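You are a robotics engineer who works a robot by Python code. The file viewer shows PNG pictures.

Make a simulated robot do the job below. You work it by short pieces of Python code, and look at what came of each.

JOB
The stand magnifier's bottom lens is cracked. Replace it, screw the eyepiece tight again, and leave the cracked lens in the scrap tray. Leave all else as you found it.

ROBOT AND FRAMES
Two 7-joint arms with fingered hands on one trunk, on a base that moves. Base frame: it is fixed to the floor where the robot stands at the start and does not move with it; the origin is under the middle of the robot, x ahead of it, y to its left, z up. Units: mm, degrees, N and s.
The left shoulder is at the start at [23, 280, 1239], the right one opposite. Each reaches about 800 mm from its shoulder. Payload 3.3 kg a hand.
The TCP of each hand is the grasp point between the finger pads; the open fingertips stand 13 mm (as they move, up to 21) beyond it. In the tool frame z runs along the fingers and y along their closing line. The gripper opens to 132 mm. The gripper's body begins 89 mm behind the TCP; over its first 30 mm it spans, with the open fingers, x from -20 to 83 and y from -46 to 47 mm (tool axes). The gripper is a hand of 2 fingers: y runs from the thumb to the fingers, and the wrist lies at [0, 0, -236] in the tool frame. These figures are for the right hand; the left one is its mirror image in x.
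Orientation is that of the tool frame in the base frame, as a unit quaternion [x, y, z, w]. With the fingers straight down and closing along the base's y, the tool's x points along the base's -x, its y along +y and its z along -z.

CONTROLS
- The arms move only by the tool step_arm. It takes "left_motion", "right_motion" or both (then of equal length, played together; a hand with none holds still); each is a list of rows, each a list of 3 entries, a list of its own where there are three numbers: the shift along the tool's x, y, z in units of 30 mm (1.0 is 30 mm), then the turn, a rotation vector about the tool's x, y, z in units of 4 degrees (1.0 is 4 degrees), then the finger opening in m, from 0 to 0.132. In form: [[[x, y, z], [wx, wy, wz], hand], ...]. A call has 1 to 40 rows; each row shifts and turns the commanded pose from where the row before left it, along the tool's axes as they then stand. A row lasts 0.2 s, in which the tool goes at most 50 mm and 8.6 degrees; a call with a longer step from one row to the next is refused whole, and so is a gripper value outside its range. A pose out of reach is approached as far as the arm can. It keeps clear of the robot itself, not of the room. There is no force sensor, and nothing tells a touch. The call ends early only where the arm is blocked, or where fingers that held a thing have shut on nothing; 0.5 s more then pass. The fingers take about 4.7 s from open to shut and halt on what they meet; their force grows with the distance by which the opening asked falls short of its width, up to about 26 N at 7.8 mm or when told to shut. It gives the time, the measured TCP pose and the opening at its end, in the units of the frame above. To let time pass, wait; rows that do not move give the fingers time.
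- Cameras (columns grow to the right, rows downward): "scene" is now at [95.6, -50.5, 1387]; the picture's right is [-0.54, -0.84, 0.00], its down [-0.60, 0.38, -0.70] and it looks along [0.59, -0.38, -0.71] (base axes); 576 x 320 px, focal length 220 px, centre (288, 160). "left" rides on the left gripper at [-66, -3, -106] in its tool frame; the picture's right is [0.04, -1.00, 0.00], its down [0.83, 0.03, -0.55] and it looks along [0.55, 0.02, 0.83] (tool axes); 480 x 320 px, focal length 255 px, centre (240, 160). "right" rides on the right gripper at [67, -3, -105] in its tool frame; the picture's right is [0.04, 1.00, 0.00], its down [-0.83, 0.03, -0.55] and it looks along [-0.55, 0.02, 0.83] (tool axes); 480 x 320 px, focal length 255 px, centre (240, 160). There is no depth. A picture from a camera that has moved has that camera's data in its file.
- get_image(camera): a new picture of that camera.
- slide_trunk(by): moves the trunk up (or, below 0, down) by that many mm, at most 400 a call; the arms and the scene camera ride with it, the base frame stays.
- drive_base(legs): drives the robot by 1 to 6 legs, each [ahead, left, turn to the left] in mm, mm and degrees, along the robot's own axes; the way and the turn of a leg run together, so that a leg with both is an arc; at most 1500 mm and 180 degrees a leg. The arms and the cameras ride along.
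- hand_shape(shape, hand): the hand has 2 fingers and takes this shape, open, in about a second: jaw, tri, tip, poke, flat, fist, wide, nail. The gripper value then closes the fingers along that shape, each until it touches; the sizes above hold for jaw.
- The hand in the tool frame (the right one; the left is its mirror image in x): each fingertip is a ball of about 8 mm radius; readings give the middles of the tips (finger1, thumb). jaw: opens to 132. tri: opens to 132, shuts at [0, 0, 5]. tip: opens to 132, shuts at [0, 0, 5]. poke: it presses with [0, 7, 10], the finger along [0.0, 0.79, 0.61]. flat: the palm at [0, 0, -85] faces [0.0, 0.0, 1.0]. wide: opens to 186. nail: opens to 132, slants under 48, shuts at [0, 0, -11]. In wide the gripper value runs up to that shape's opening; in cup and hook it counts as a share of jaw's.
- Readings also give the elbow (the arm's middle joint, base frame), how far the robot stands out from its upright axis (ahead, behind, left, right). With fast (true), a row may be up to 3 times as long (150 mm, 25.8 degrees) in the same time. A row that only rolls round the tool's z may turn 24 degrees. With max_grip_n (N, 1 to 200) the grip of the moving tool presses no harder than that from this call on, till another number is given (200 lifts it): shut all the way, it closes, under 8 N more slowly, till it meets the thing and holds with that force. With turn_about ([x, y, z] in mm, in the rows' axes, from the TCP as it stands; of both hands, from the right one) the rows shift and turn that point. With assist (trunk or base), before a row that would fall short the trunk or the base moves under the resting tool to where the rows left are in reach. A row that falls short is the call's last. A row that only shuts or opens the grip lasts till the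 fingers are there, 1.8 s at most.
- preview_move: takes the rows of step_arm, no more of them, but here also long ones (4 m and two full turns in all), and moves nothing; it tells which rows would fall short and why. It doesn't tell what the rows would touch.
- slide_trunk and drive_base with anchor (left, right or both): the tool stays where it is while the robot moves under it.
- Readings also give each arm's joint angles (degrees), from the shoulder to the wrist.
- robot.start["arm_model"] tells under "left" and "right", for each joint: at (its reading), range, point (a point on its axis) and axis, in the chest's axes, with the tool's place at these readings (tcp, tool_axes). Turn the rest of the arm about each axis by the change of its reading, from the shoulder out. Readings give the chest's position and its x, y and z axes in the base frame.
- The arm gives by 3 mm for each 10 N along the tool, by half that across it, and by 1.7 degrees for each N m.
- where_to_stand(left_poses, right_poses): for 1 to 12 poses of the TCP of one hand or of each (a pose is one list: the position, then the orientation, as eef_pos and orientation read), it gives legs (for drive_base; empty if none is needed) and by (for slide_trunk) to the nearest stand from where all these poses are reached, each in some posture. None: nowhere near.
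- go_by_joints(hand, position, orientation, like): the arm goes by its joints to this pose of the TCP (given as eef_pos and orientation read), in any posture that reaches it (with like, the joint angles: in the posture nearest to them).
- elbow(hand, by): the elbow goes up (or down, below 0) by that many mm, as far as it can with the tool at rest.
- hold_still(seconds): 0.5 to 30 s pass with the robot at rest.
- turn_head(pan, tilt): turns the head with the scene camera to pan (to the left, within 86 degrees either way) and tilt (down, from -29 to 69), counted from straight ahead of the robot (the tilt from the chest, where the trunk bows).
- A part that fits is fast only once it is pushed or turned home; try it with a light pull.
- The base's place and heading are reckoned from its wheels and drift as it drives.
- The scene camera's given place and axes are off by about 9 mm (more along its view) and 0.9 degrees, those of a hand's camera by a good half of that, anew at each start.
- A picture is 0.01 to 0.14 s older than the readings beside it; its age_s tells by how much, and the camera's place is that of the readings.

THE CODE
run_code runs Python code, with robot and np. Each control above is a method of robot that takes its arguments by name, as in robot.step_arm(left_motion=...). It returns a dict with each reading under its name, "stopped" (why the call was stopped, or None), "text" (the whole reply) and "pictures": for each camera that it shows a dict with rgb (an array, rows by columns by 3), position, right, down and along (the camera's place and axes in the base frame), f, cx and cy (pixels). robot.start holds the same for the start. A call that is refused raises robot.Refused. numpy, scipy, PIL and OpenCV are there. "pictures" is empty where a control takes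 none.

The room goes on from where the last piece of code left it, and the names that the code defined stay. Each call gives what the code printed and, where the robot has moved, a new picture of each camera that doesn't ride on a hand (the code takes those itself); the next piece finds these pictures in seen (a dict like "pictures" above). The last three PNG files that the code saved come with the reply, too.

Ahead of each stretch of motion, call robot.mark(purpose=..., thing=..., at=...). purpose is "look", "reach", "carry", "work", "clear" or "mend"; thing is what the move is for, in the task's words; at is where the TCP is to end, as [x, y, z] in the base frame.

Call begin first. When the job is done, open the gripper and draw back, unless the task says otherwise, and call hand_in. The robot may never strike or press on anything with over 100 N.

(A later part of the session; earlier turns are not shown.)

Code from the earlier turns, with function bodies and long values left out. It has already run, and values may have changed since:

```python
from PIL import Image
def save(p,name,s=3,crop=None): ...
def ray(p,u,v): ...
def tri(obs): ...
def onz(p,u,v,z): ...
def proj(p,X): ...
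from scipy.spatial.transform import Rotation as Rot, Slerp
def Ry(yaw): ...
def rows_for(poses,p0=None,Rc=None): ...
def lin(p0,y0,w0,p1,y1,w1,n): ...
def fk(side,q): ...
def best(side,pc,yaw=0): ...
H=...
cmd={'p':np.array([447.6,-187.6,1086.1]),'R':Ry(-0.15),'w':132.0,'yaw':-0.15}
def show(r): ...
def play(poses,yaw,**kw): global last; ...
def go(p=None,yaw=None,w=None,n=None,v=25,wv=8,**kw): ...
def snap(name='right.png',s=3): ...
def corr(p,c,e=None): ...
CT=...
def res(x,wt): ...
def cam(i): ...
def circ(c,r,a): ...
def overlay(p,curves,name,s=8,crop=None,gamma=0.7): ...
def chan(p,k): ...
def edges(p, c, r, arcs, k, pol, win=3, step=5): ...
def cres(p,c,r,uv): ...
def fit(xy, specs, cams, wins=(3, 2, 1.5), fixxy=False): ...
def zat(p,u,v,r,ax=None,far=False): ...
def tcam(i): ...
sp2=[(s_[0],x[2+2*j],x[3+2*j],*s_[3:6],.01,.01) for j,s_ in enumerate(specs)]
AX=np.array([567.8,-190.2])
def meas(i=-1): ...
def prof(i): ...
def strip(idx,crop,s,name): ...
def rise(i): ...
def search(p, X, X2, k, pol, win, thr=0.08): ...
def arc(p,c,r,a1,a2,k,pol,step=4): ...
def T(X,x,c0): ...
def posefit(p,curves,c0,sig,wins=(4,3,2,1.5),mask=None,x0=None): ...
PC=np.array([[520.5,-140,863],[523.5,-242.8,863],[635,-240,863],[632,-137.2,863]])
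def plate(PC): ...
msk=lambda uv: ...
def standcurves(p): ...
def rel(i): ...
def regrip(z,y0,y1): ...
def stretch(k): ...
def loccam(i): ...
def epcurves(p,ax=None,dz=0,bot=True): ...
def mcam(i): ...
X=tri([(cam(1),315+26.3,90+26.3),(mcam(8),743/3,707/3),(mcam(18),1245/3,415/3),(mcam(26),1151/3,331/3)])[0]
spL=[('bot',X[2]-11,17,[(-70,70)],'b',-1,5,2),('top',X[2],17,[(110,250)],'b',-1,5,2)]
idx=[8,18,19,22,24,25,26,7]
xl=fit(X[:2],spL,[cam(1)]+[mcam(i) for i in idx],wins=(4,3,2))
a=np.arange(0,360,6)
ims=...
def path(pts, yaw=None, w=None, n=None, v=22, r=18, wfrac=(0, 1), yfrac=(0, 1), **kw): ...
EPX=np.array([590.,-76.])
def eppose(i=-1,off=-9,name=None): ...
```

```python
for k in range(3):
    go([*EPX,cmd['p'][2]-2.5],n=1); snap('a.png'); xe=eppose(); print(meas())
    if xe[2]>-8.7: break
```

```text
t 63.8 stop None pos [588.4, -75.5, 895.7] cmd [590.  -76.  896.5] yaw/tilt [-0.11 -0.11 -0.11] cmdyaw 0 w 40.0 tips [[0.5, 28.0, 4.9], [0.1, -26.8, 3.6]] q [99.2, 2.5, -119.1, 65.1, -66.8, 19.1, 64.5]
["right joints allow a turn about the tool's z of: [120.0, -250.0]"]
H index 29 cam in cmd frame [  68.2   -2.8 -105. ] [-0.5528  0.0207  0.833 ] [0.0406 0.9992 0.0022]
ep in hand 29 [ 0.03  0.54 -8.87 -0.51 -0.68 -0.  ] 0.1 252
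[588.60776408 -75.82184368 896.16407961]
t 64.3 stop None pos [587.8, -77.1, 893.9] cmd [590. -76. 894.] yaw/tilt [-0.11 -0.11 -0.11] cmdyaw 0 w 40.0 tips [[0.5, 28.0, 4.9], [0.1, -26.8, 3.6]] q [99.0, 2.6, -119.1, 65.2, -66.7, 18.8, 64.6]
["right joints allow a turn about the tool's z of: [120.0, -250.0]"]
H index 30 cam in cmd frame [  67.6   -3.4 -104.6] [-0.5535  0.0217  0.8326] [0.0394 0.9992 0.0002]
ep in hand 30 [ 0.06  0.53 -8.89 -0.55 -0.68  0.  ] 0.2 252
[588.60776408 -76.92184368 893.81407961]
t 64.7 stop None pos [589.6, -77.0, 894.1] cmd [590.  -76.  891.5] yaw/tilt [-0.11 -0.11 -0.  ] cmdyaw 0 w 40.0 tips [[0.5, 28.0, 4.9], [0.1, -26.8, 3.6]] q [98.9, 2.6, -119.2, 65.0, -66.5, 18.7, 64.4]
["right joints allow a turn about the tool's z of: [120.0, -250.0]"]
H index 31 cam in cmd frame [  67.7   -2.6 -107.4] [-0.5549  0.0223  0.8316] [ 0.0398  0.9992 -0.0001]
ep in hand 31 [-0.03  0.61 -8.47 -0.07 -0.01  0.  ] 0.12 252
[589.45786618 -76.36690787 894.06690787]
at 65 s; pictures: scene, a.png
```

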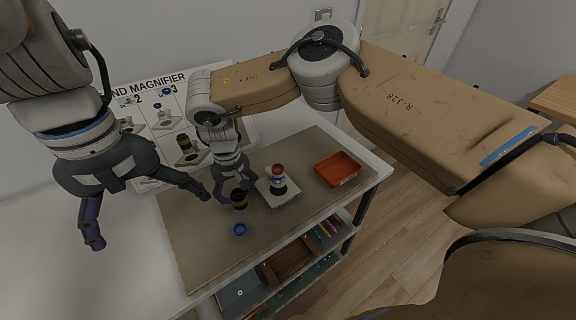

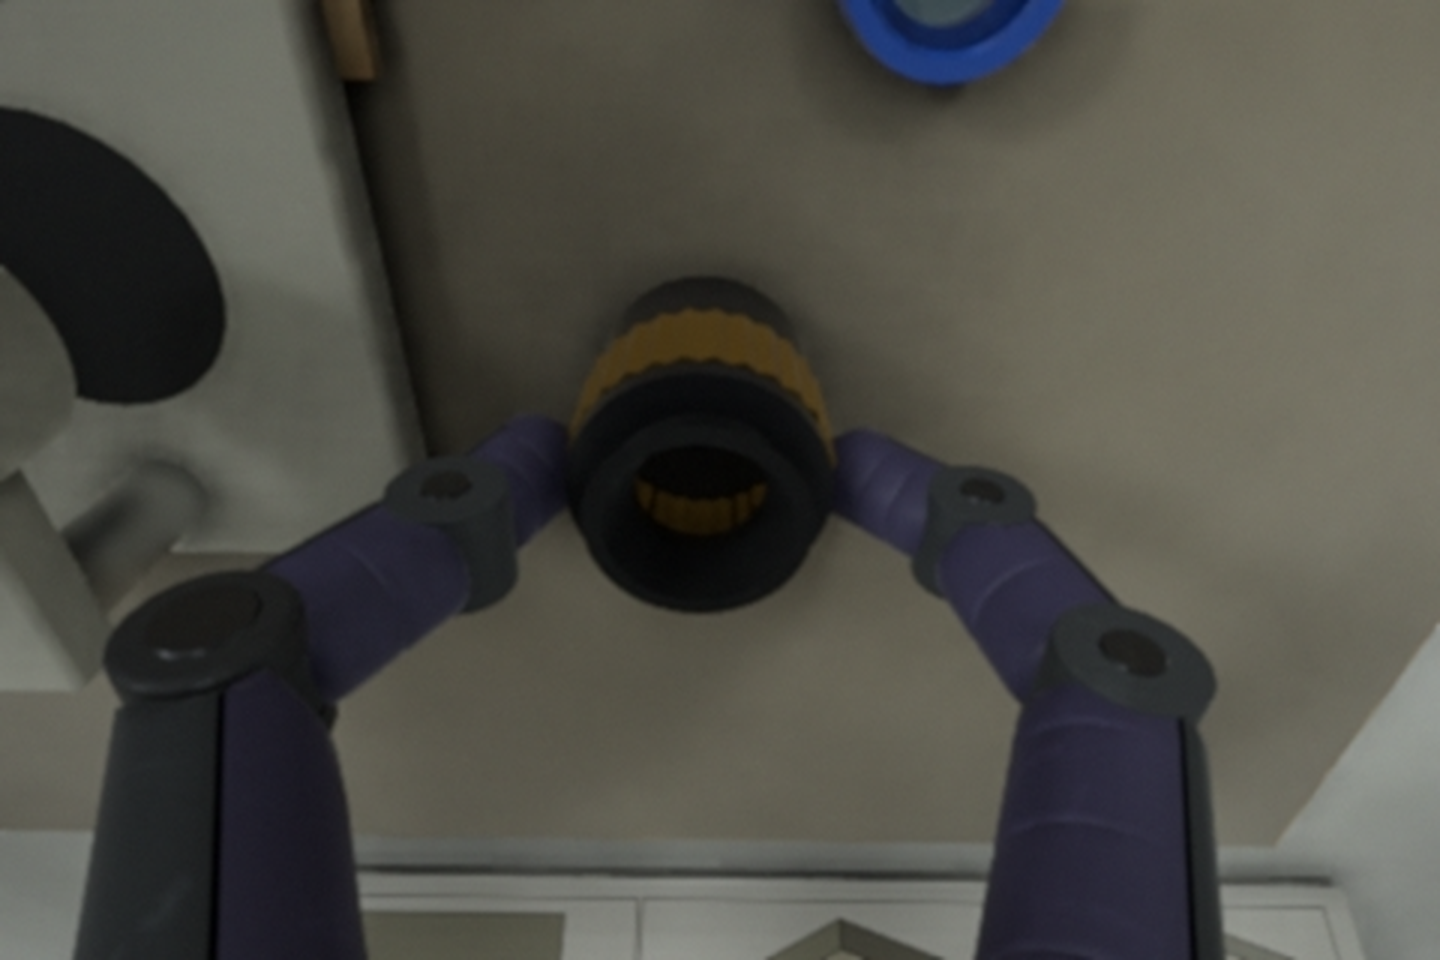

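```python
robot.mark(purpose='clear',thing='eyepiece',at=[*EPX,930])
go([*EPX,893.5],None,58,n=2); snap('c.png'); eppose()
robot.mark(purpose='reach',thing='lens stack (top lens and spacer)',at=[*AX,950])
path([[*EPX,975],[583,-112,992]],r=40,v=24); snap('a.png')
path([[*AX,992]],v=20); snap('b.png')
```

```text
t 65.6 stop None pos [589.6, -77.5, 893.6] cmd [590.  -76.  893.5] yaw/tilt [-0.11 -0.    0.11] cmdyaw 0 w 49.3 tips [[0.5, 32.7, 5.0], [0.3, -31.7, 3.4]] q [98.8, 2.7, -119.2, 64.9, -66.4, 18.9, 64.2]
["right joints allow a turn about the tool's z of: [120.0, -250.0]"]
H index 32 cam in cmd frame [  66.7   -4.8 -104. ] [-0.5532  0.0241  0.8327] [ 0.0399  0.9992 -0.0025]
ep in hand 32 [-0.58  1.27 -7.72 -0.13 -0.12  0.  ] 0.11 252
t 67.2 stop None pos [580.8, -115.3, 992.6] cmd [ 583. -112.  992.] yaw/tilt [-0.11 -0.11  0.23] cmdyaw 0 w 58.3 tips [[-0.4, 37.6, 4.3], [0.5, -38.2, 4.3]] q [113.8, 10.9, -118.7, 77.6, -70.9, 26.7, 65.6]
["right joints allow a turn about the tool's z of: [110.0, -250.0]"]
H index 33 cam in cmd frame [  69.3   -6.6 -105.5] [-0.5545  0.0233  0.8318] [ 0.0394  0.9992 -0.0017]
t 68.4 stop None pos [568.6, -190.4, 992.3] cmd [ 567.8 -190.2  992. ] yaw/tilt [-0.11 -0.    0.11] cmdyaw 0 w 58.3 tips [[-0.4, 37.6, 4.3], [0.5, -38.2, 4.3]] q [115.7, 24.3, -120.0, 87.2, -71.6, 23.1, 60.8]
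["right joints allow a turn about the tool's z of: [110.0, -240.0]"]
H index 34 cam in cmd frame [  67.3   -4.3 -104.5] [-0.5542  0.024   0.832 ] [ 0.0397  0.9992 -0.0024]
at 68 s; pictures: scene, c.png, a.png, b.png
```

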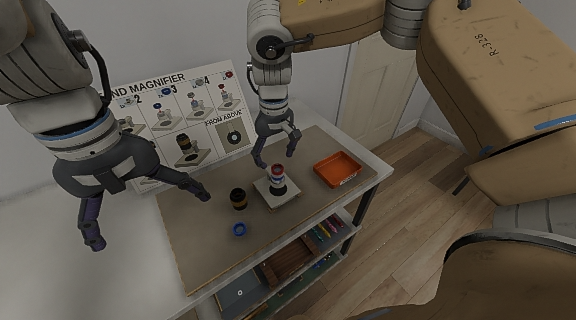

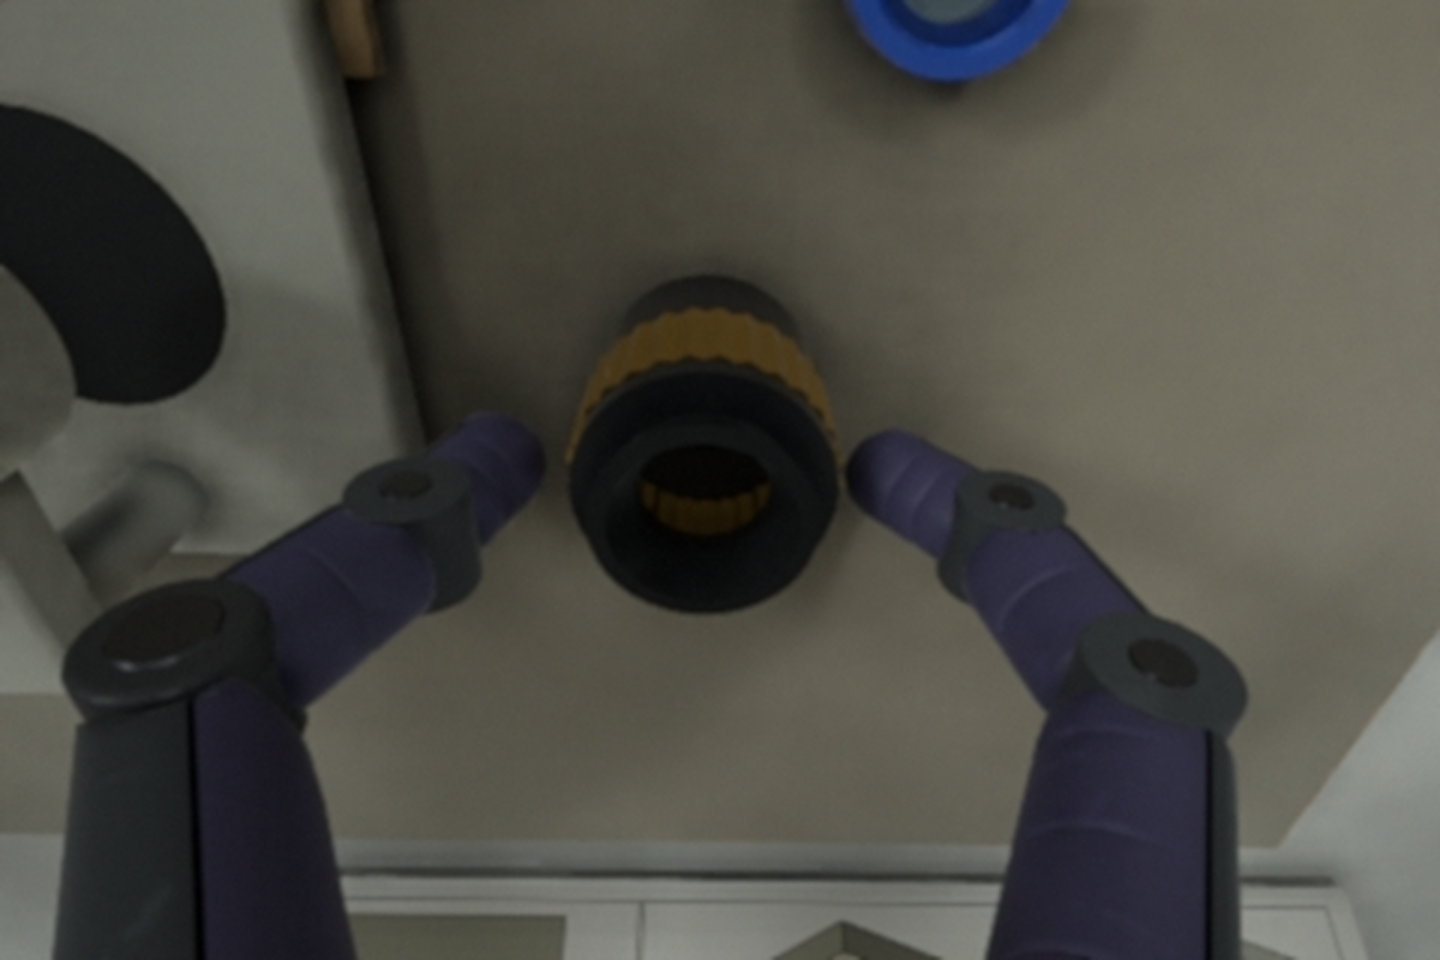

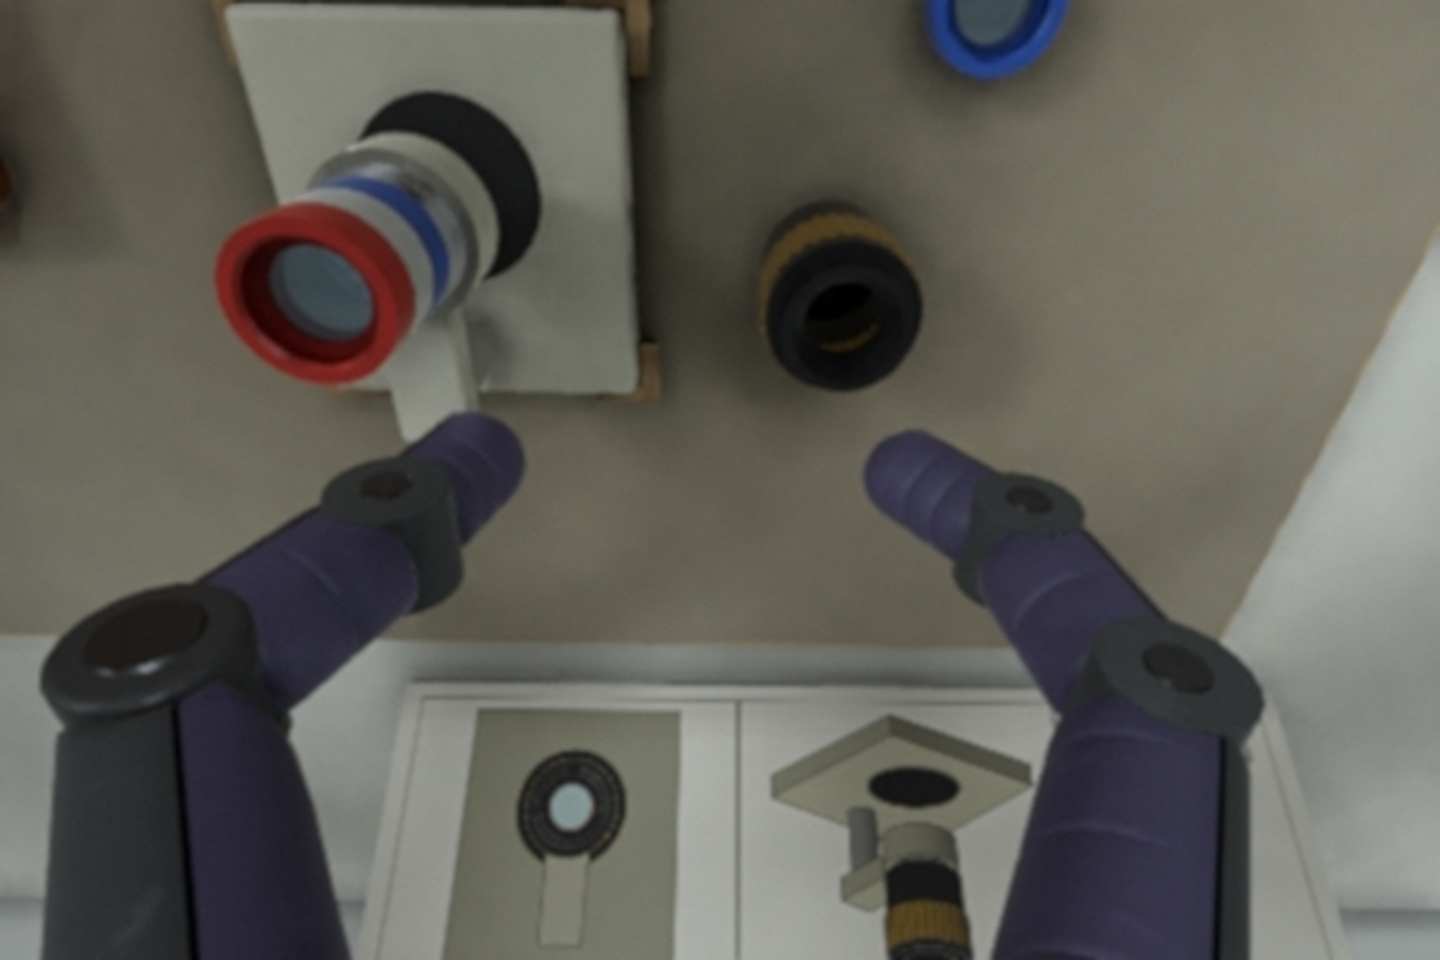

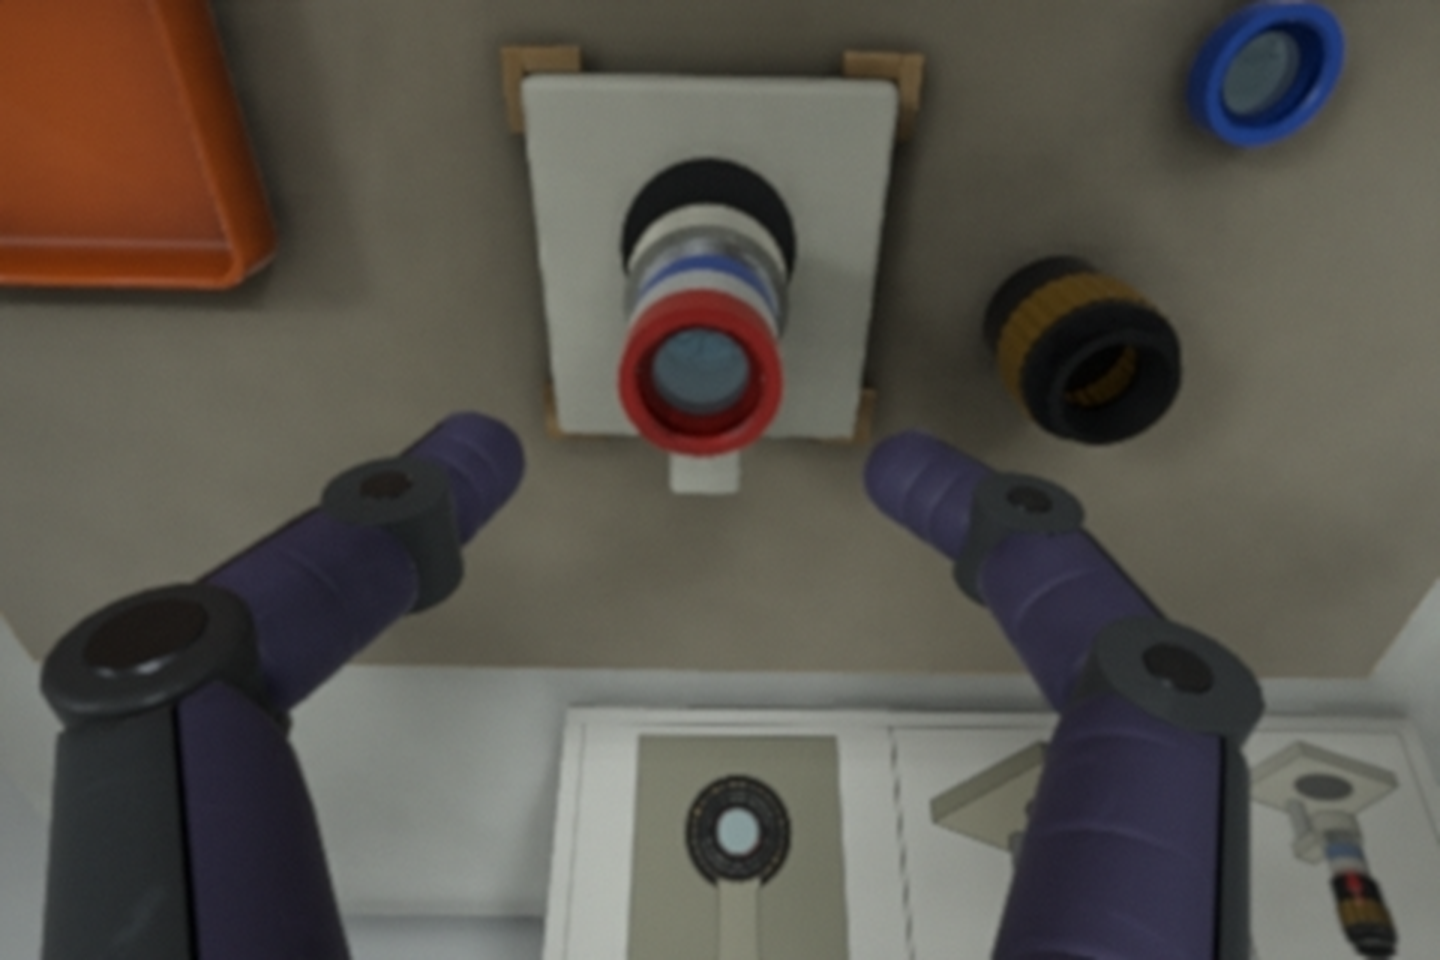

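```python
save(H[33]['pic'],'a.png',10,(65,25,185,140))
save(H[34]['pic'],'b.png',10,(195,45,275,160))
for i in (33,34):
    fit(AX,sp2[:2],[mcam(i)]);fit(AX,sp2[:2],[tcam(i)])
p=tcam(34)
for v in [204,226,238,255,270,290,312]: print(v,[round(zat(p,706/3,v/3,r),1) for r in (16.5,17,17.5,21)])
print(zat(p,700/3,456/3,17,far=True))
spS=[('spot',864.1,26.6,[(-80,80)],'g',1,.5,.1),('holderbot',892.8,21.1,[(-55,55)],'g',-1,.5,.1),('bluebot',925,17,[(-60,60)],'b',-1,4,.3),('bluetop',936,17,[(-60,60)],'b',1,4,.3),('redbot',948,17,[(-65,65)],'r',-1,4,1),('redtop',960,17,[(100,260)],'r',-1,4,1)]
xk=fit(AX,spS,[mcam(33),mcam(34)],wins=(3,3,2))
overlay(mcam(33),[circ(np.r_[xk[:2],xk[2+2*j]],xk[3+2*j],a) for j in range(6)],'c.png',8);
```

```text
xy [ 566.69 -191.91] rms px 0.2 [('spot', 864.1, 26.59, 33), ('holderbot', 892.8, 21.14, 23)]
xy [ 568.4 -188.5] rms px 0.21 [('spot', 864.1, 26.59, 33), ('holderbot', 892.8, 21.14, 23)]
xy [ 567.62 -190.46] rms px 0.14 [('spot', 864.1, 26.59, 33), ('holderbot', 892.8, 21.14, 23)]
xy [ 566.79 -190.14] rms px 0.15 [('spot', 864.1, 26.59, 33), ('holderbot', 892.8, 21.14, 23)]
204 [869.8, 871.9, 874.0, 888.7]
226 [893.2, 895.1, 897.0, 910.2]
238 [904.3, 906.1, 907.9, 920.3]
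255 [918.4, 920.0, 921.7, 933.2]
270 [929.4, 930.9, 932.5, 943.3]
290 [942.4, 943.9, 945.3, 955.3]
312 [955.0, 956.3, 957.6, 966.8]
953.8230162977093
xy [ 566.17 -190.67] rms px 0.5 [('spot', 866.0, 25.97, 66), ('holderbot', 895.4, 20.57, 46), ('bluebot', 924.7, 16.54, 50), ('bluetop', 933.1, 15.74, 45), ('redbot', 946.2, 15.94, 54), ('redtop', 957.5, 16.96, 66)]
crop (56, 16, 195, 144) 8
at 68 s; pictures: a.png, b.png, c.png
```

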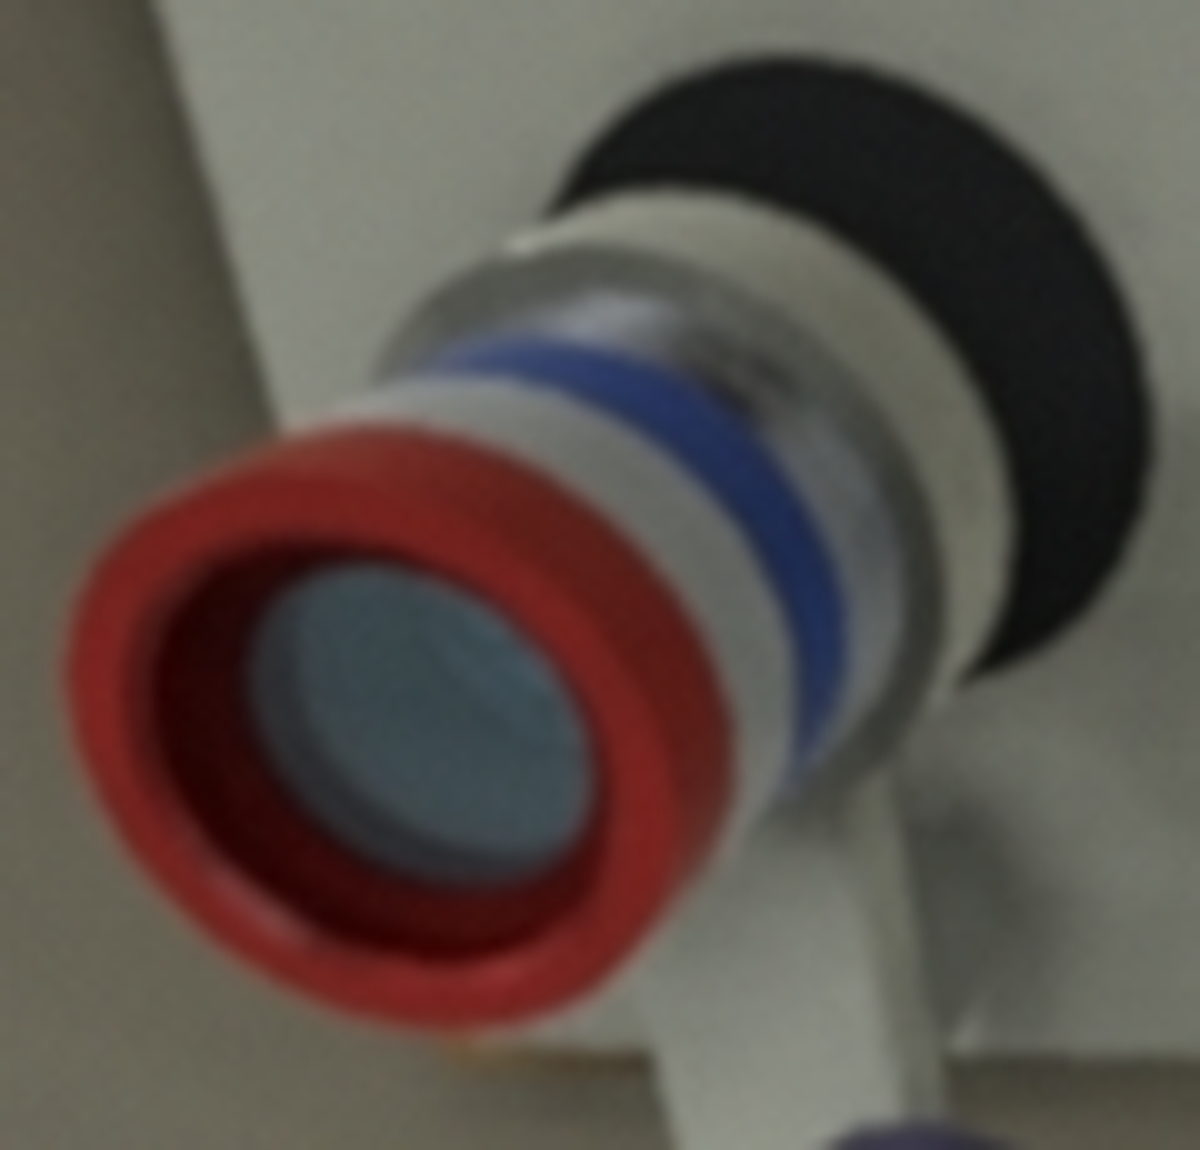

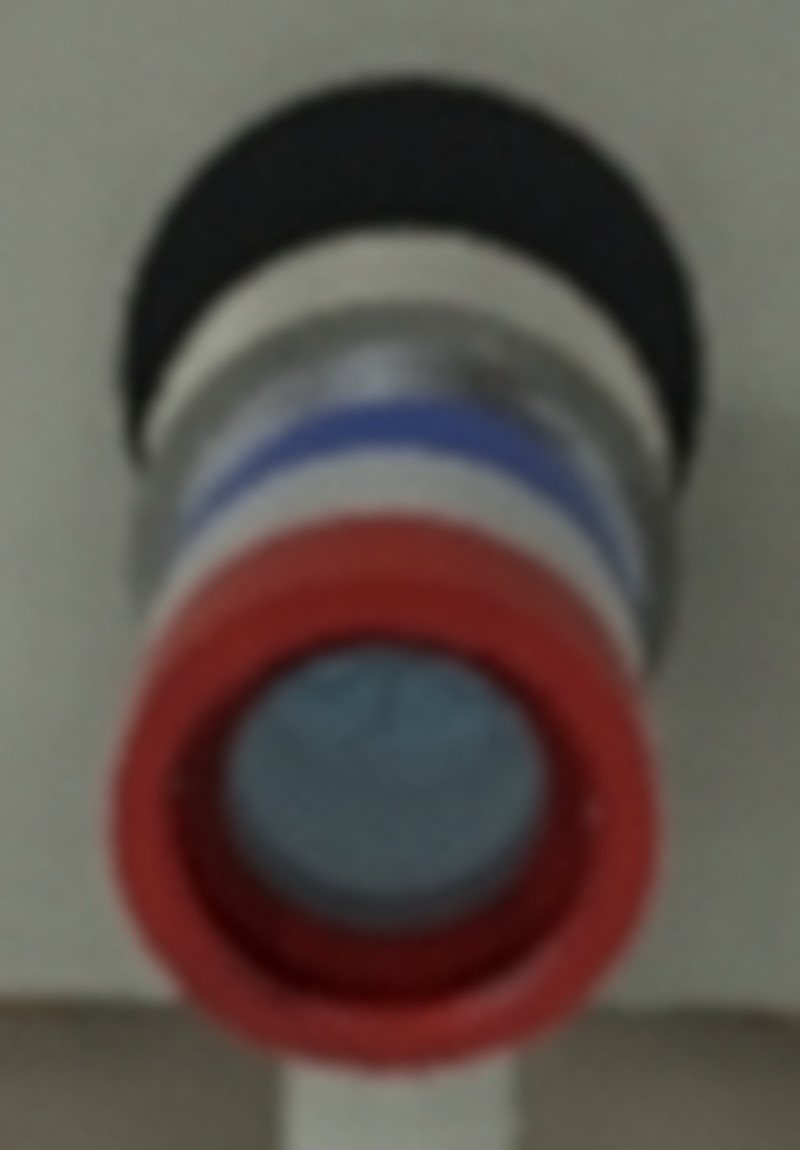

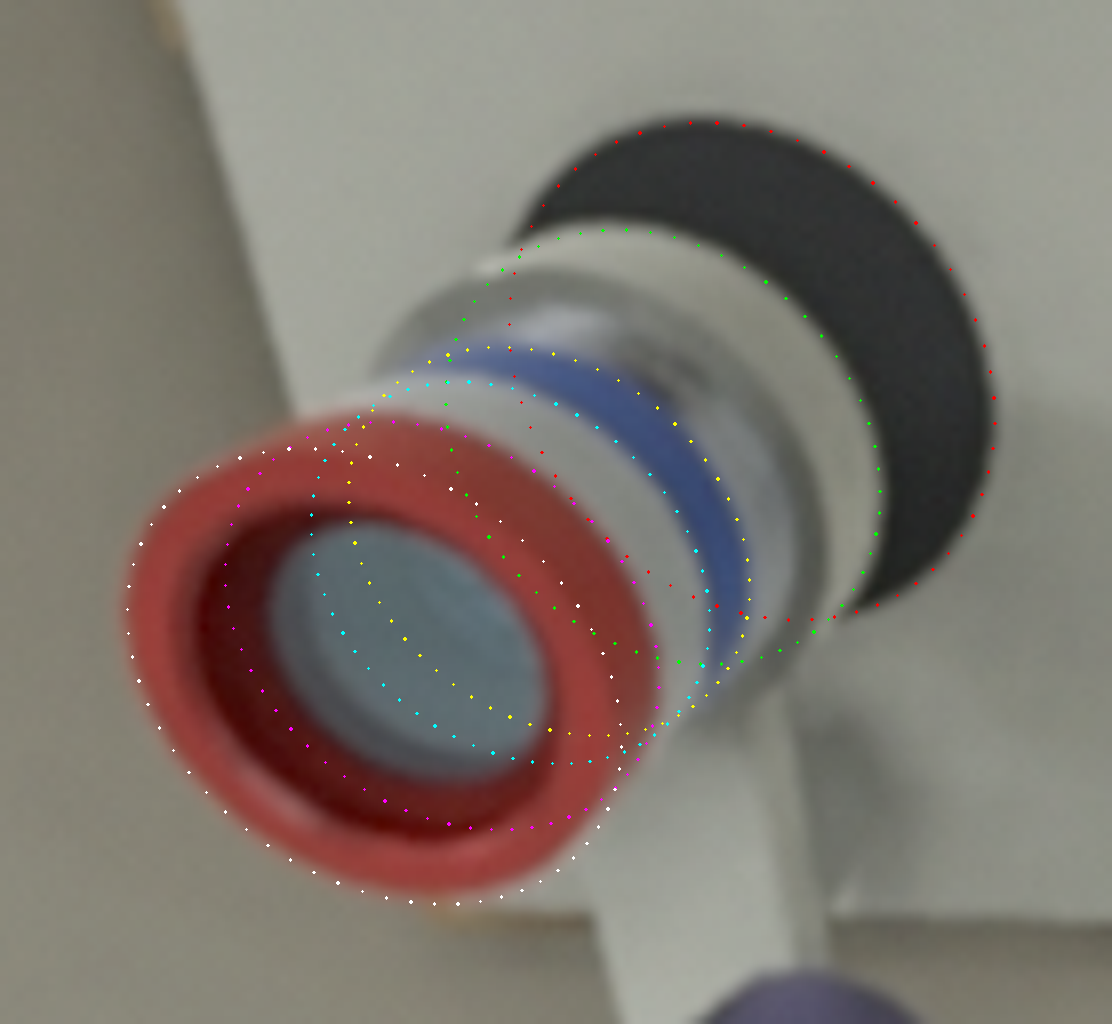

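```python
robot.mark(purpose='reach',thing='spacer with the top lens on it',at=[*AX,945])
go([567.0,-190.0,945],None,46,n=4); snap('a.png'); i=len(H)-1; print(meas())
spS=[('spot',864.1,26.6,[(-80,80)],'g',1,2,.1),('holderbot',892.8,21.1,[(-55,55)],'g',-1,2,.1),('holdertop',912.9,20.9,[(-55,55)],'g',-1,2,.1),('bluebot',923,16.6,[(-60,60)],'b',-1,4,.1),('bluetop',934,16.5,[(-60,60)],'g',-1,4,.1),('redbot',946,16.5,[(-65,65)],'g',1,4,.1),('redtop',957.5,16.5,[(100,150),(210,260)],'r',-1,4,.1)]
xk=fit([567,-190],spS,[tcam(i)],wins=(4,3,2))
overlay(tcam(i),[circ(np.r_[xk[:2],xk[2+2*j]],xk[3+2*j],a) for j in range(7)],'b.png',8);
save(H[28]['pic'],'c.png',12,(265,0,360,45))
```

```text
t 70.2 stop None pos [565.5, -190.2, 944.3] cmd [ 567. -190.  945.] yaw/tilt [ 0.   -0.11  0.23] cmdyaw 0 w 45.6 tips [[-0.2, 31.3, 4.6], [0.1, -30.6, 4.5]] q [110.4, 24.2, -122.3, 87.6, -66.5, 18.5, 62.3]
["right joints allow a turn about the tool's z of: [110.0, -240.0]"]
H index 35 cam in cmd frame [  66.1   -4.  -103.8] [-0.553   0.0244  0.8329] [ 0.0406  0.9992 -0.0023]
[ 566.70492668 -190.39014665  944.12332463]
xy [ 567.06 -190.26] rms px 0.35 [('spot', 866.1, 26.4, 33), ('holderbot', 896.7, 21.1, 23), ('holdertop', 896.2, 20.96, 23), ('bluebot', 924.3, 16.6, 25), ('bluetop', 934.7, 16.55, 25), ('redbot', 946.4, 16.54, 27), ('redtop', 957.5, 16.53, 22)]
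crop (179, 53, 284, 219) 8
at 70 s; pictures: scene, a.png, b.png, c.png
```

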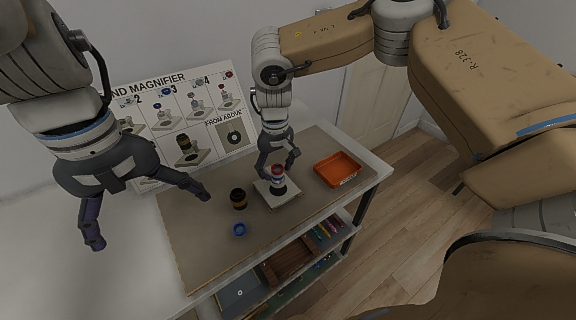

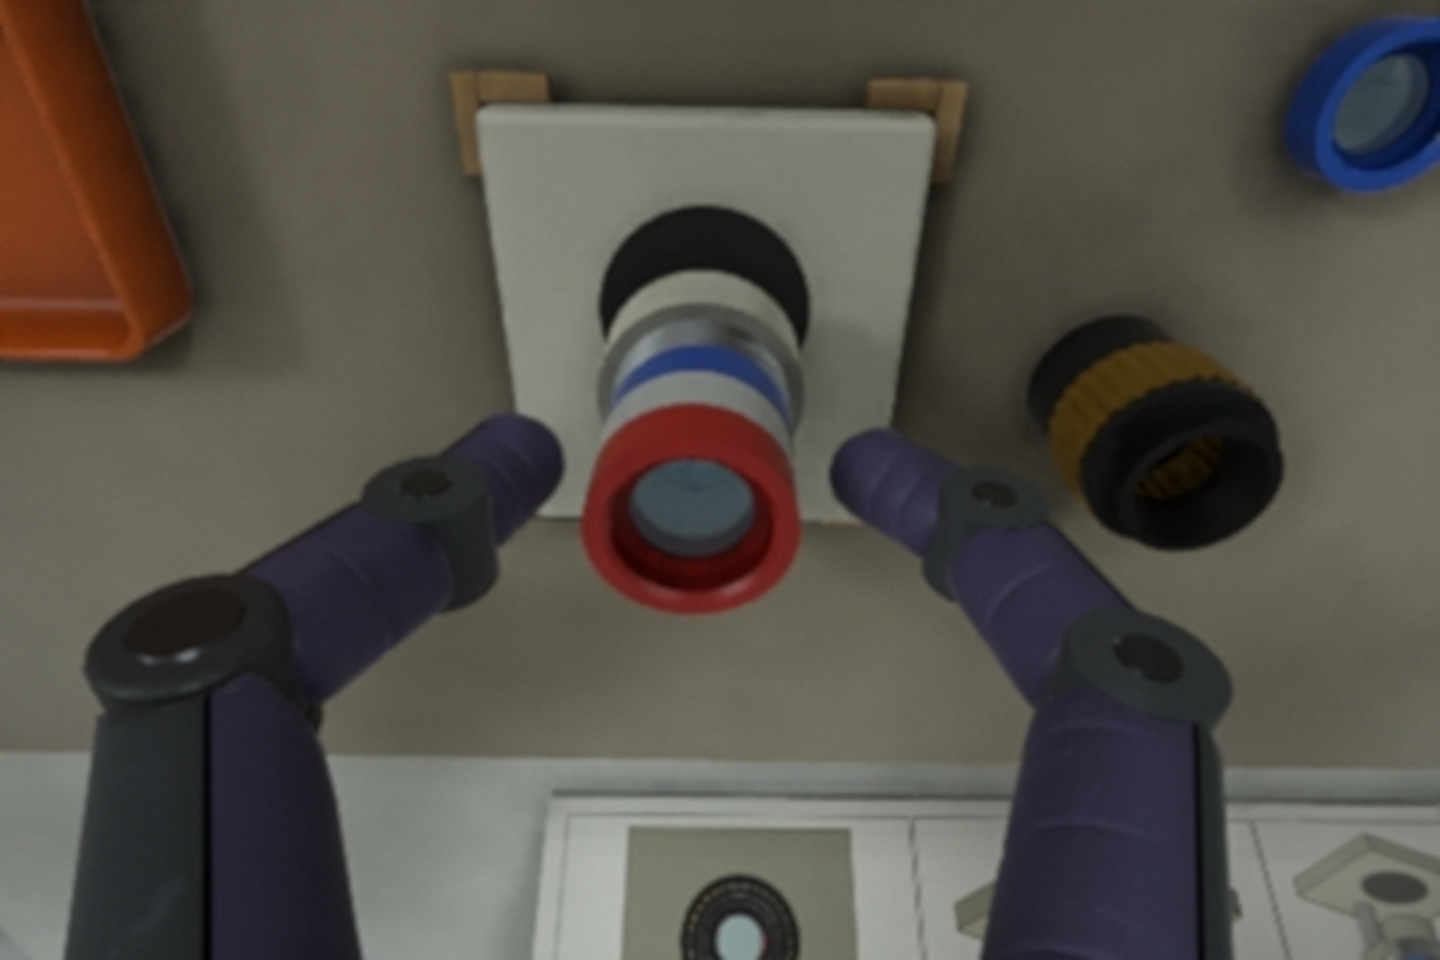

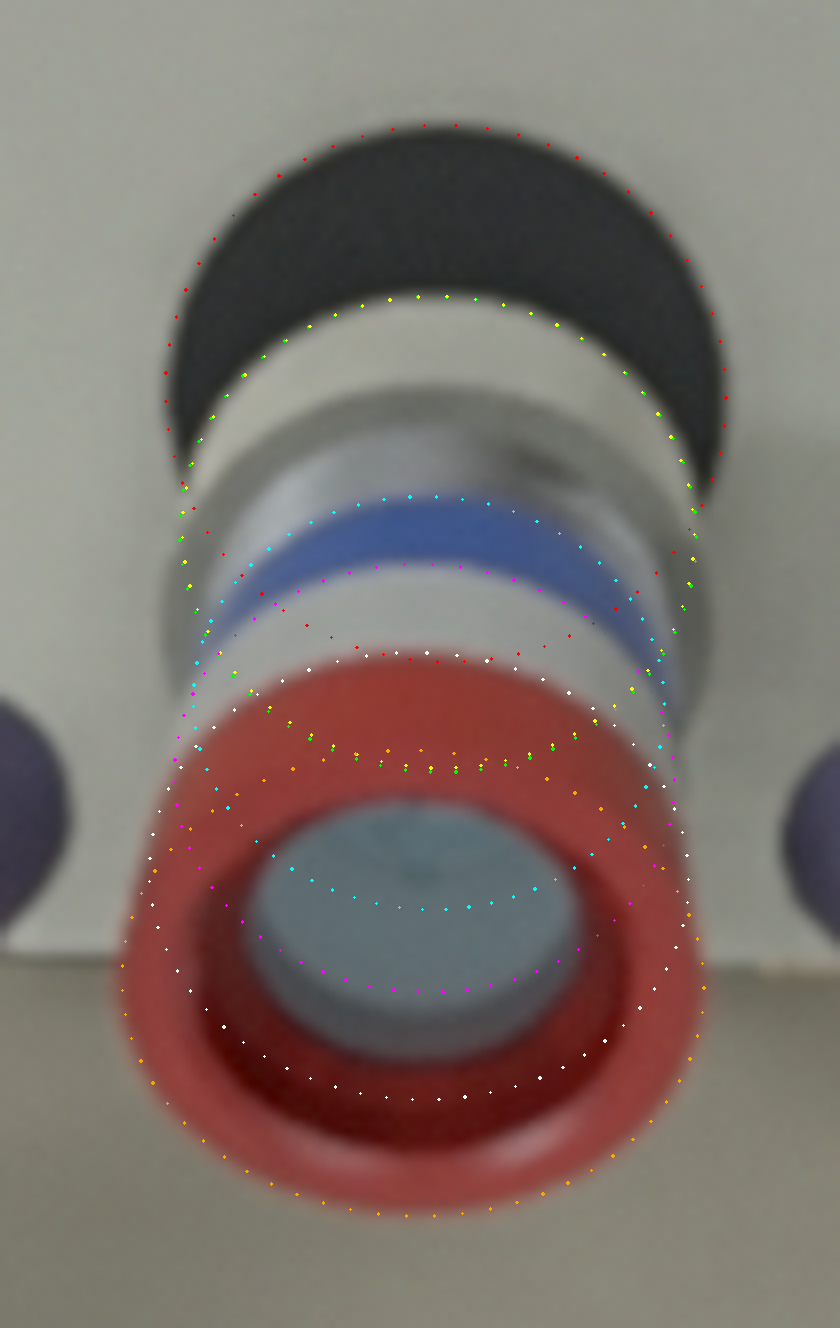

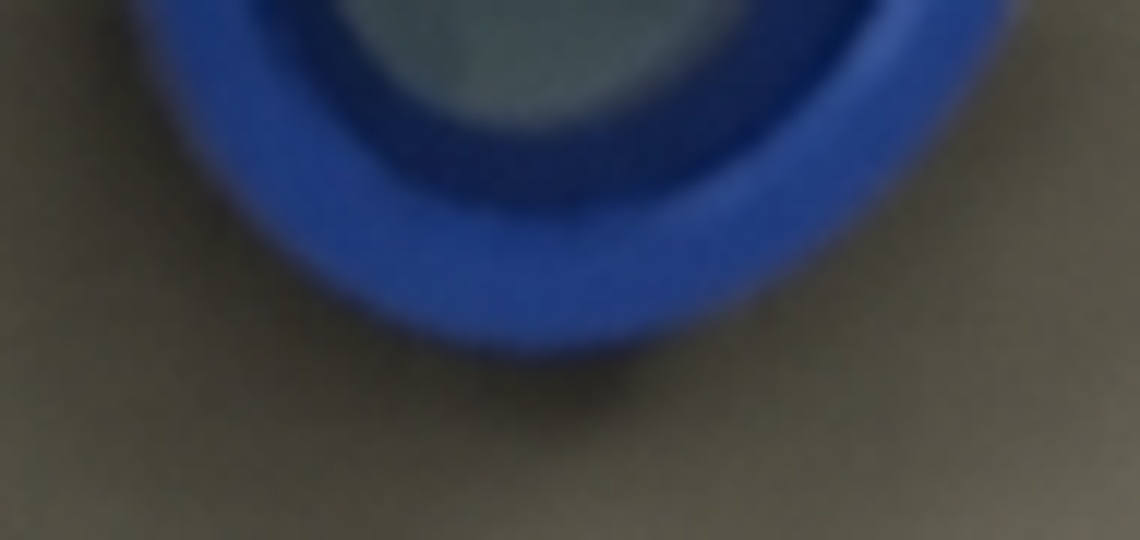

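```python
SX=np.array([567.0,-190.6])
go([*SX,945.3],None,0,n=1,max_grip_n=14); snap('a.png'); iG=len(H)-1
robot.mark(purpose='carry',thing='spacer with the top lens on it',at=[485,-195,865])
go([*SX,953],None,0,n=4); snap('a.png')
strip([35,iG,len(H)-1],(185,55,280,215),6,'b.png')
```

```text
t 71.5 stop None pos [565.4, -192.3, 944.4] cmd [ 567.  -190.6  945.3] yaw/tilt [ 0.   -0.23  0.23] cmdyaw 0 w 30.0 tips [[0.1, 23.3, 4.9], [0.1, -21.2, 3.6]] q [110.4, 24.4, -122.3, 87.6, -66.5, 18.4, 62.1]
["right joints allow a turn about the tool's z of: [110.0, -240.0]"]
H index 36 cam in cmd frame [  66.5   -4.9 -104.7] [-0.5529  0.0259  0.8329] [ 0.0416  0.9991 -0.0034]
t 72.9 stop None pos [566.5, -191.8, 953.3] cmd [ 567.  -190.6  953. ] yaw/tilt [ 0.   -0.23  0.23] cmdyaw 0 w 30.3 tips [[0.1, 23.3, 4.9], [0.1, -21.2, 3.6]] q [111.4, 24.5, -121.9, 88.0, -67.3, 19.1, 62.2]
["right joints allow a turn about the tool's z of: [110.0, -240.0]"]
H index 37 cam in cmd frame [  68.9   -4.1 -105.2] [-0.5551  0.0236  0.8315] [ 0.0386  0.9993 -0.0027]
at 73 s; pictures: scene, a.png, b.png
```

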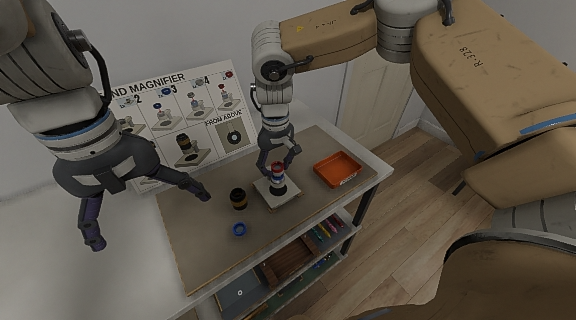

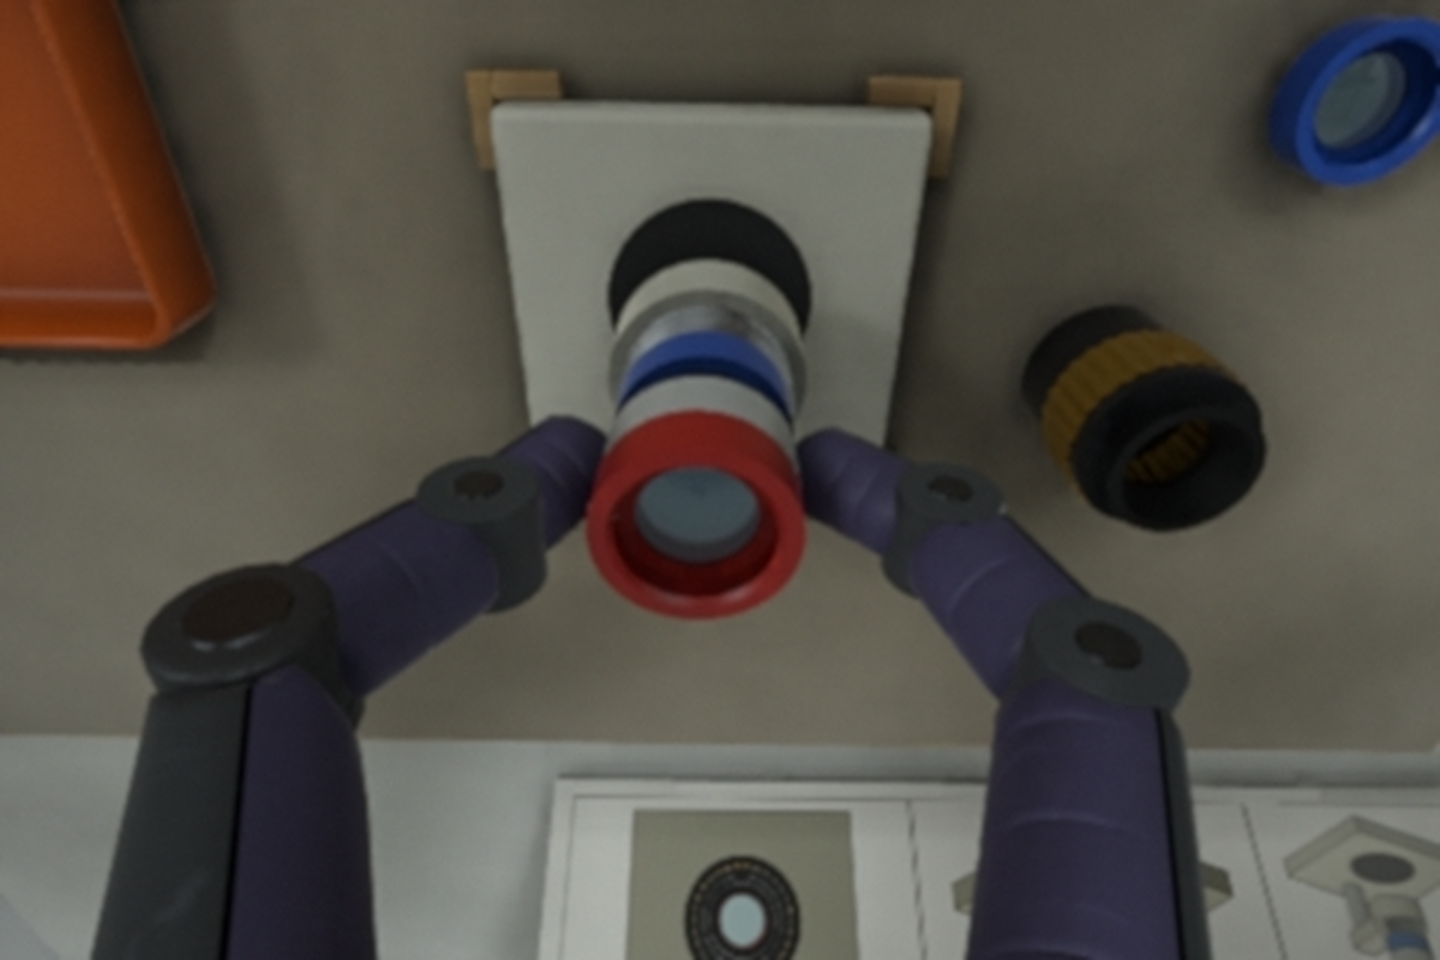

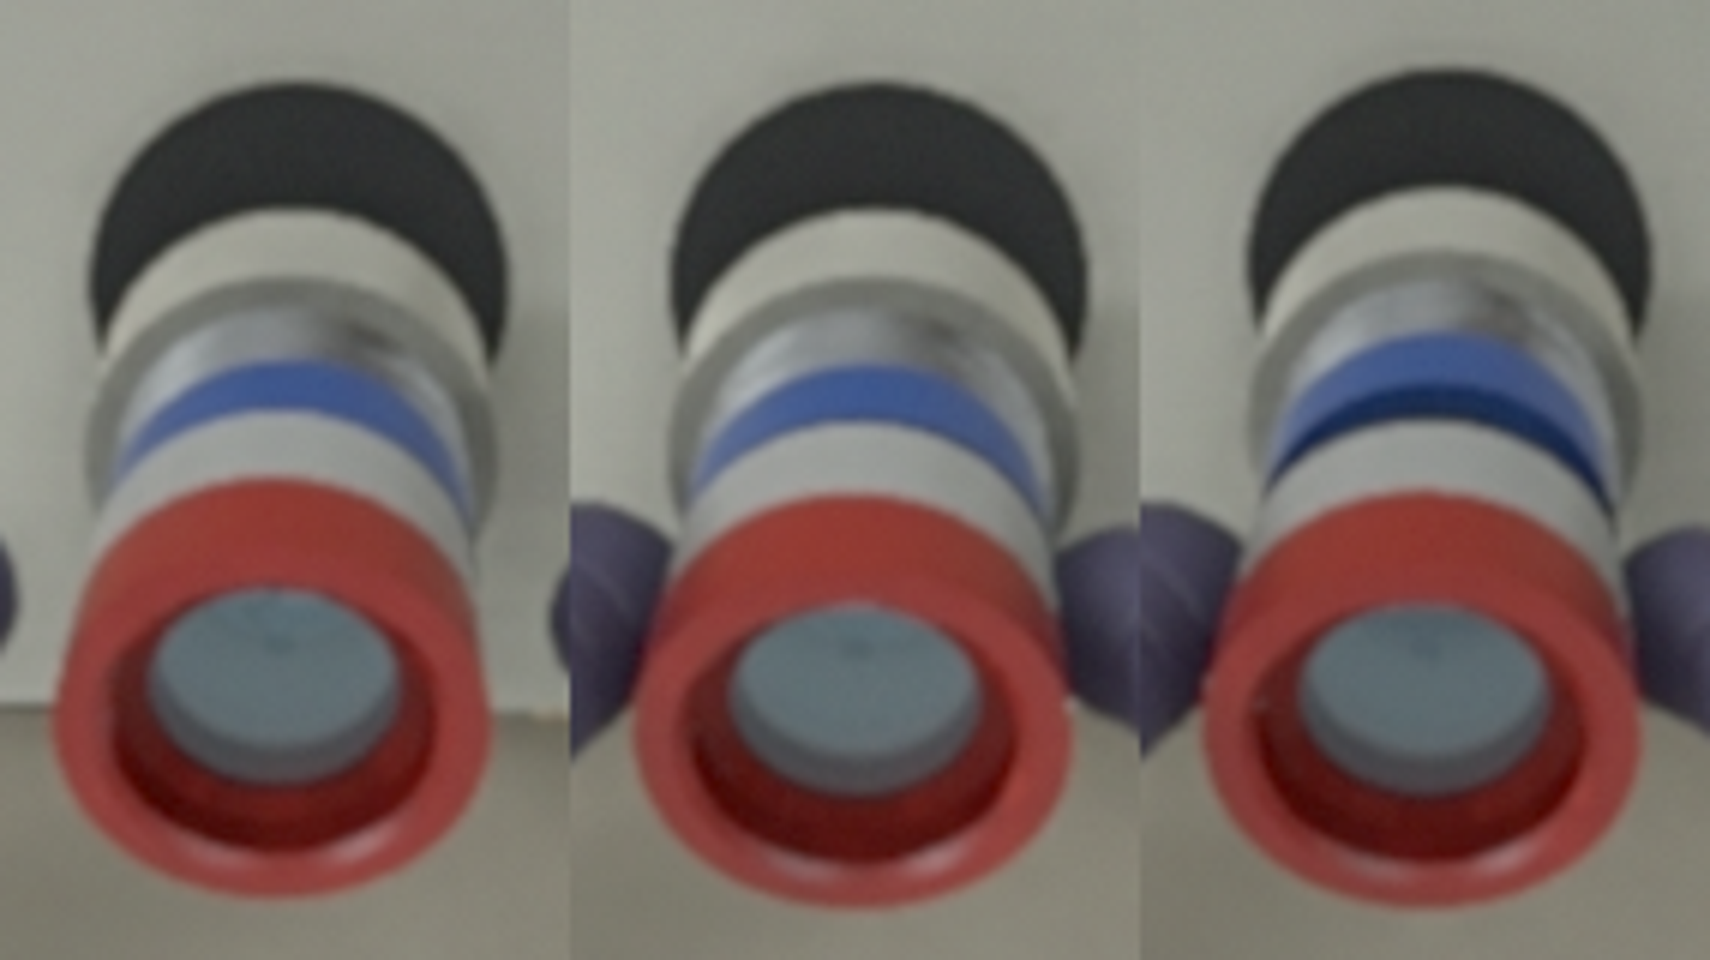

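```python
def stackcurves(p,ax,dz):
    return [arc(p,[*ax,934.7+dz],16.55,-60,60,'g',-1,2),arc(p,[*ax,946.4+dz],16.54,-66,66,'g',1,2),arc(p,[*ax,957.5+dz],16.53,100,260,'r',-1,2),arc(p,[*ax,957.5+dz],11.9,-50,50,'r',1,2)]
def stpose(i=-1,name=None,x0=None,sig=3):
    i=i%len(H);p=tcam(i);dz=H[i]['cp'][2]-945;ax=H[i]['cp'][:2];c0=np.r_[ax,940+dz];cs=stackcurves(p,ax,dz)[:3]
    xe,e,n=posefit(p,cs,c0,[10,10,20,sig,sig,.01],wins=(6,4,3,2,1.5),x0=x0);print('stack in hand',i,np.round(xe,2),round(e,2),n)
    if name: overlay(p,[T(c[0],xe,c0) for c in cs],name,6,crop=(170,55,300,220))
    return xe
for i in (35,36,37): stpose(i)
PX=np.array([484.,-192.])
path([[*SX,966],[*PX,962],[*PX,868]],r=25,v=15); snap('a.png'); stpose(name='b.png'); print(meas())
```

```text
stack in hand 35 [-0.   -0.39 -0.02  0.08  0.32  0.  ] 0.09 209
stack in hand 36 [ 0.94  0.54  0.14  0.3   1.44 -0.  ] 0.1 209
stack in hand 37 [ 0.62  0.52  0.36  0.66  1.56 -0.  ] 0.09 208
t 75.7 stop None pos [483.2, -192.8, 866.8] cmd [ 484. -192.  868.] yaw/tilt [-0.    0.11  0.11] cmdyaw 0 w 30.3 tips [[0.1, 23.3, 4.9], [0.1, -21.2, 3.6]] q [101.4, 31.8, -122.4, 108.5, -61.8, 0.3, 74.3]
["right joints allow a turn about the tool's z of: [100.0, -250.0]"]
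H index 38 cam in cmd frame [  67.3   -3.1 -103.9] [-0.5507  0.0247  0.8344] [ 0.0402  0.9992 -0.0032]
stack in hand 38 [ 0.36  0.56  1.13  0.69  1.13 -0.  ] 0.11 208
crop (170, 55, 300, 220) 6
[ 483.24493641 -192.34493641  866.78641013]
at 76 s; pictures: scene, a.png, b.png
```

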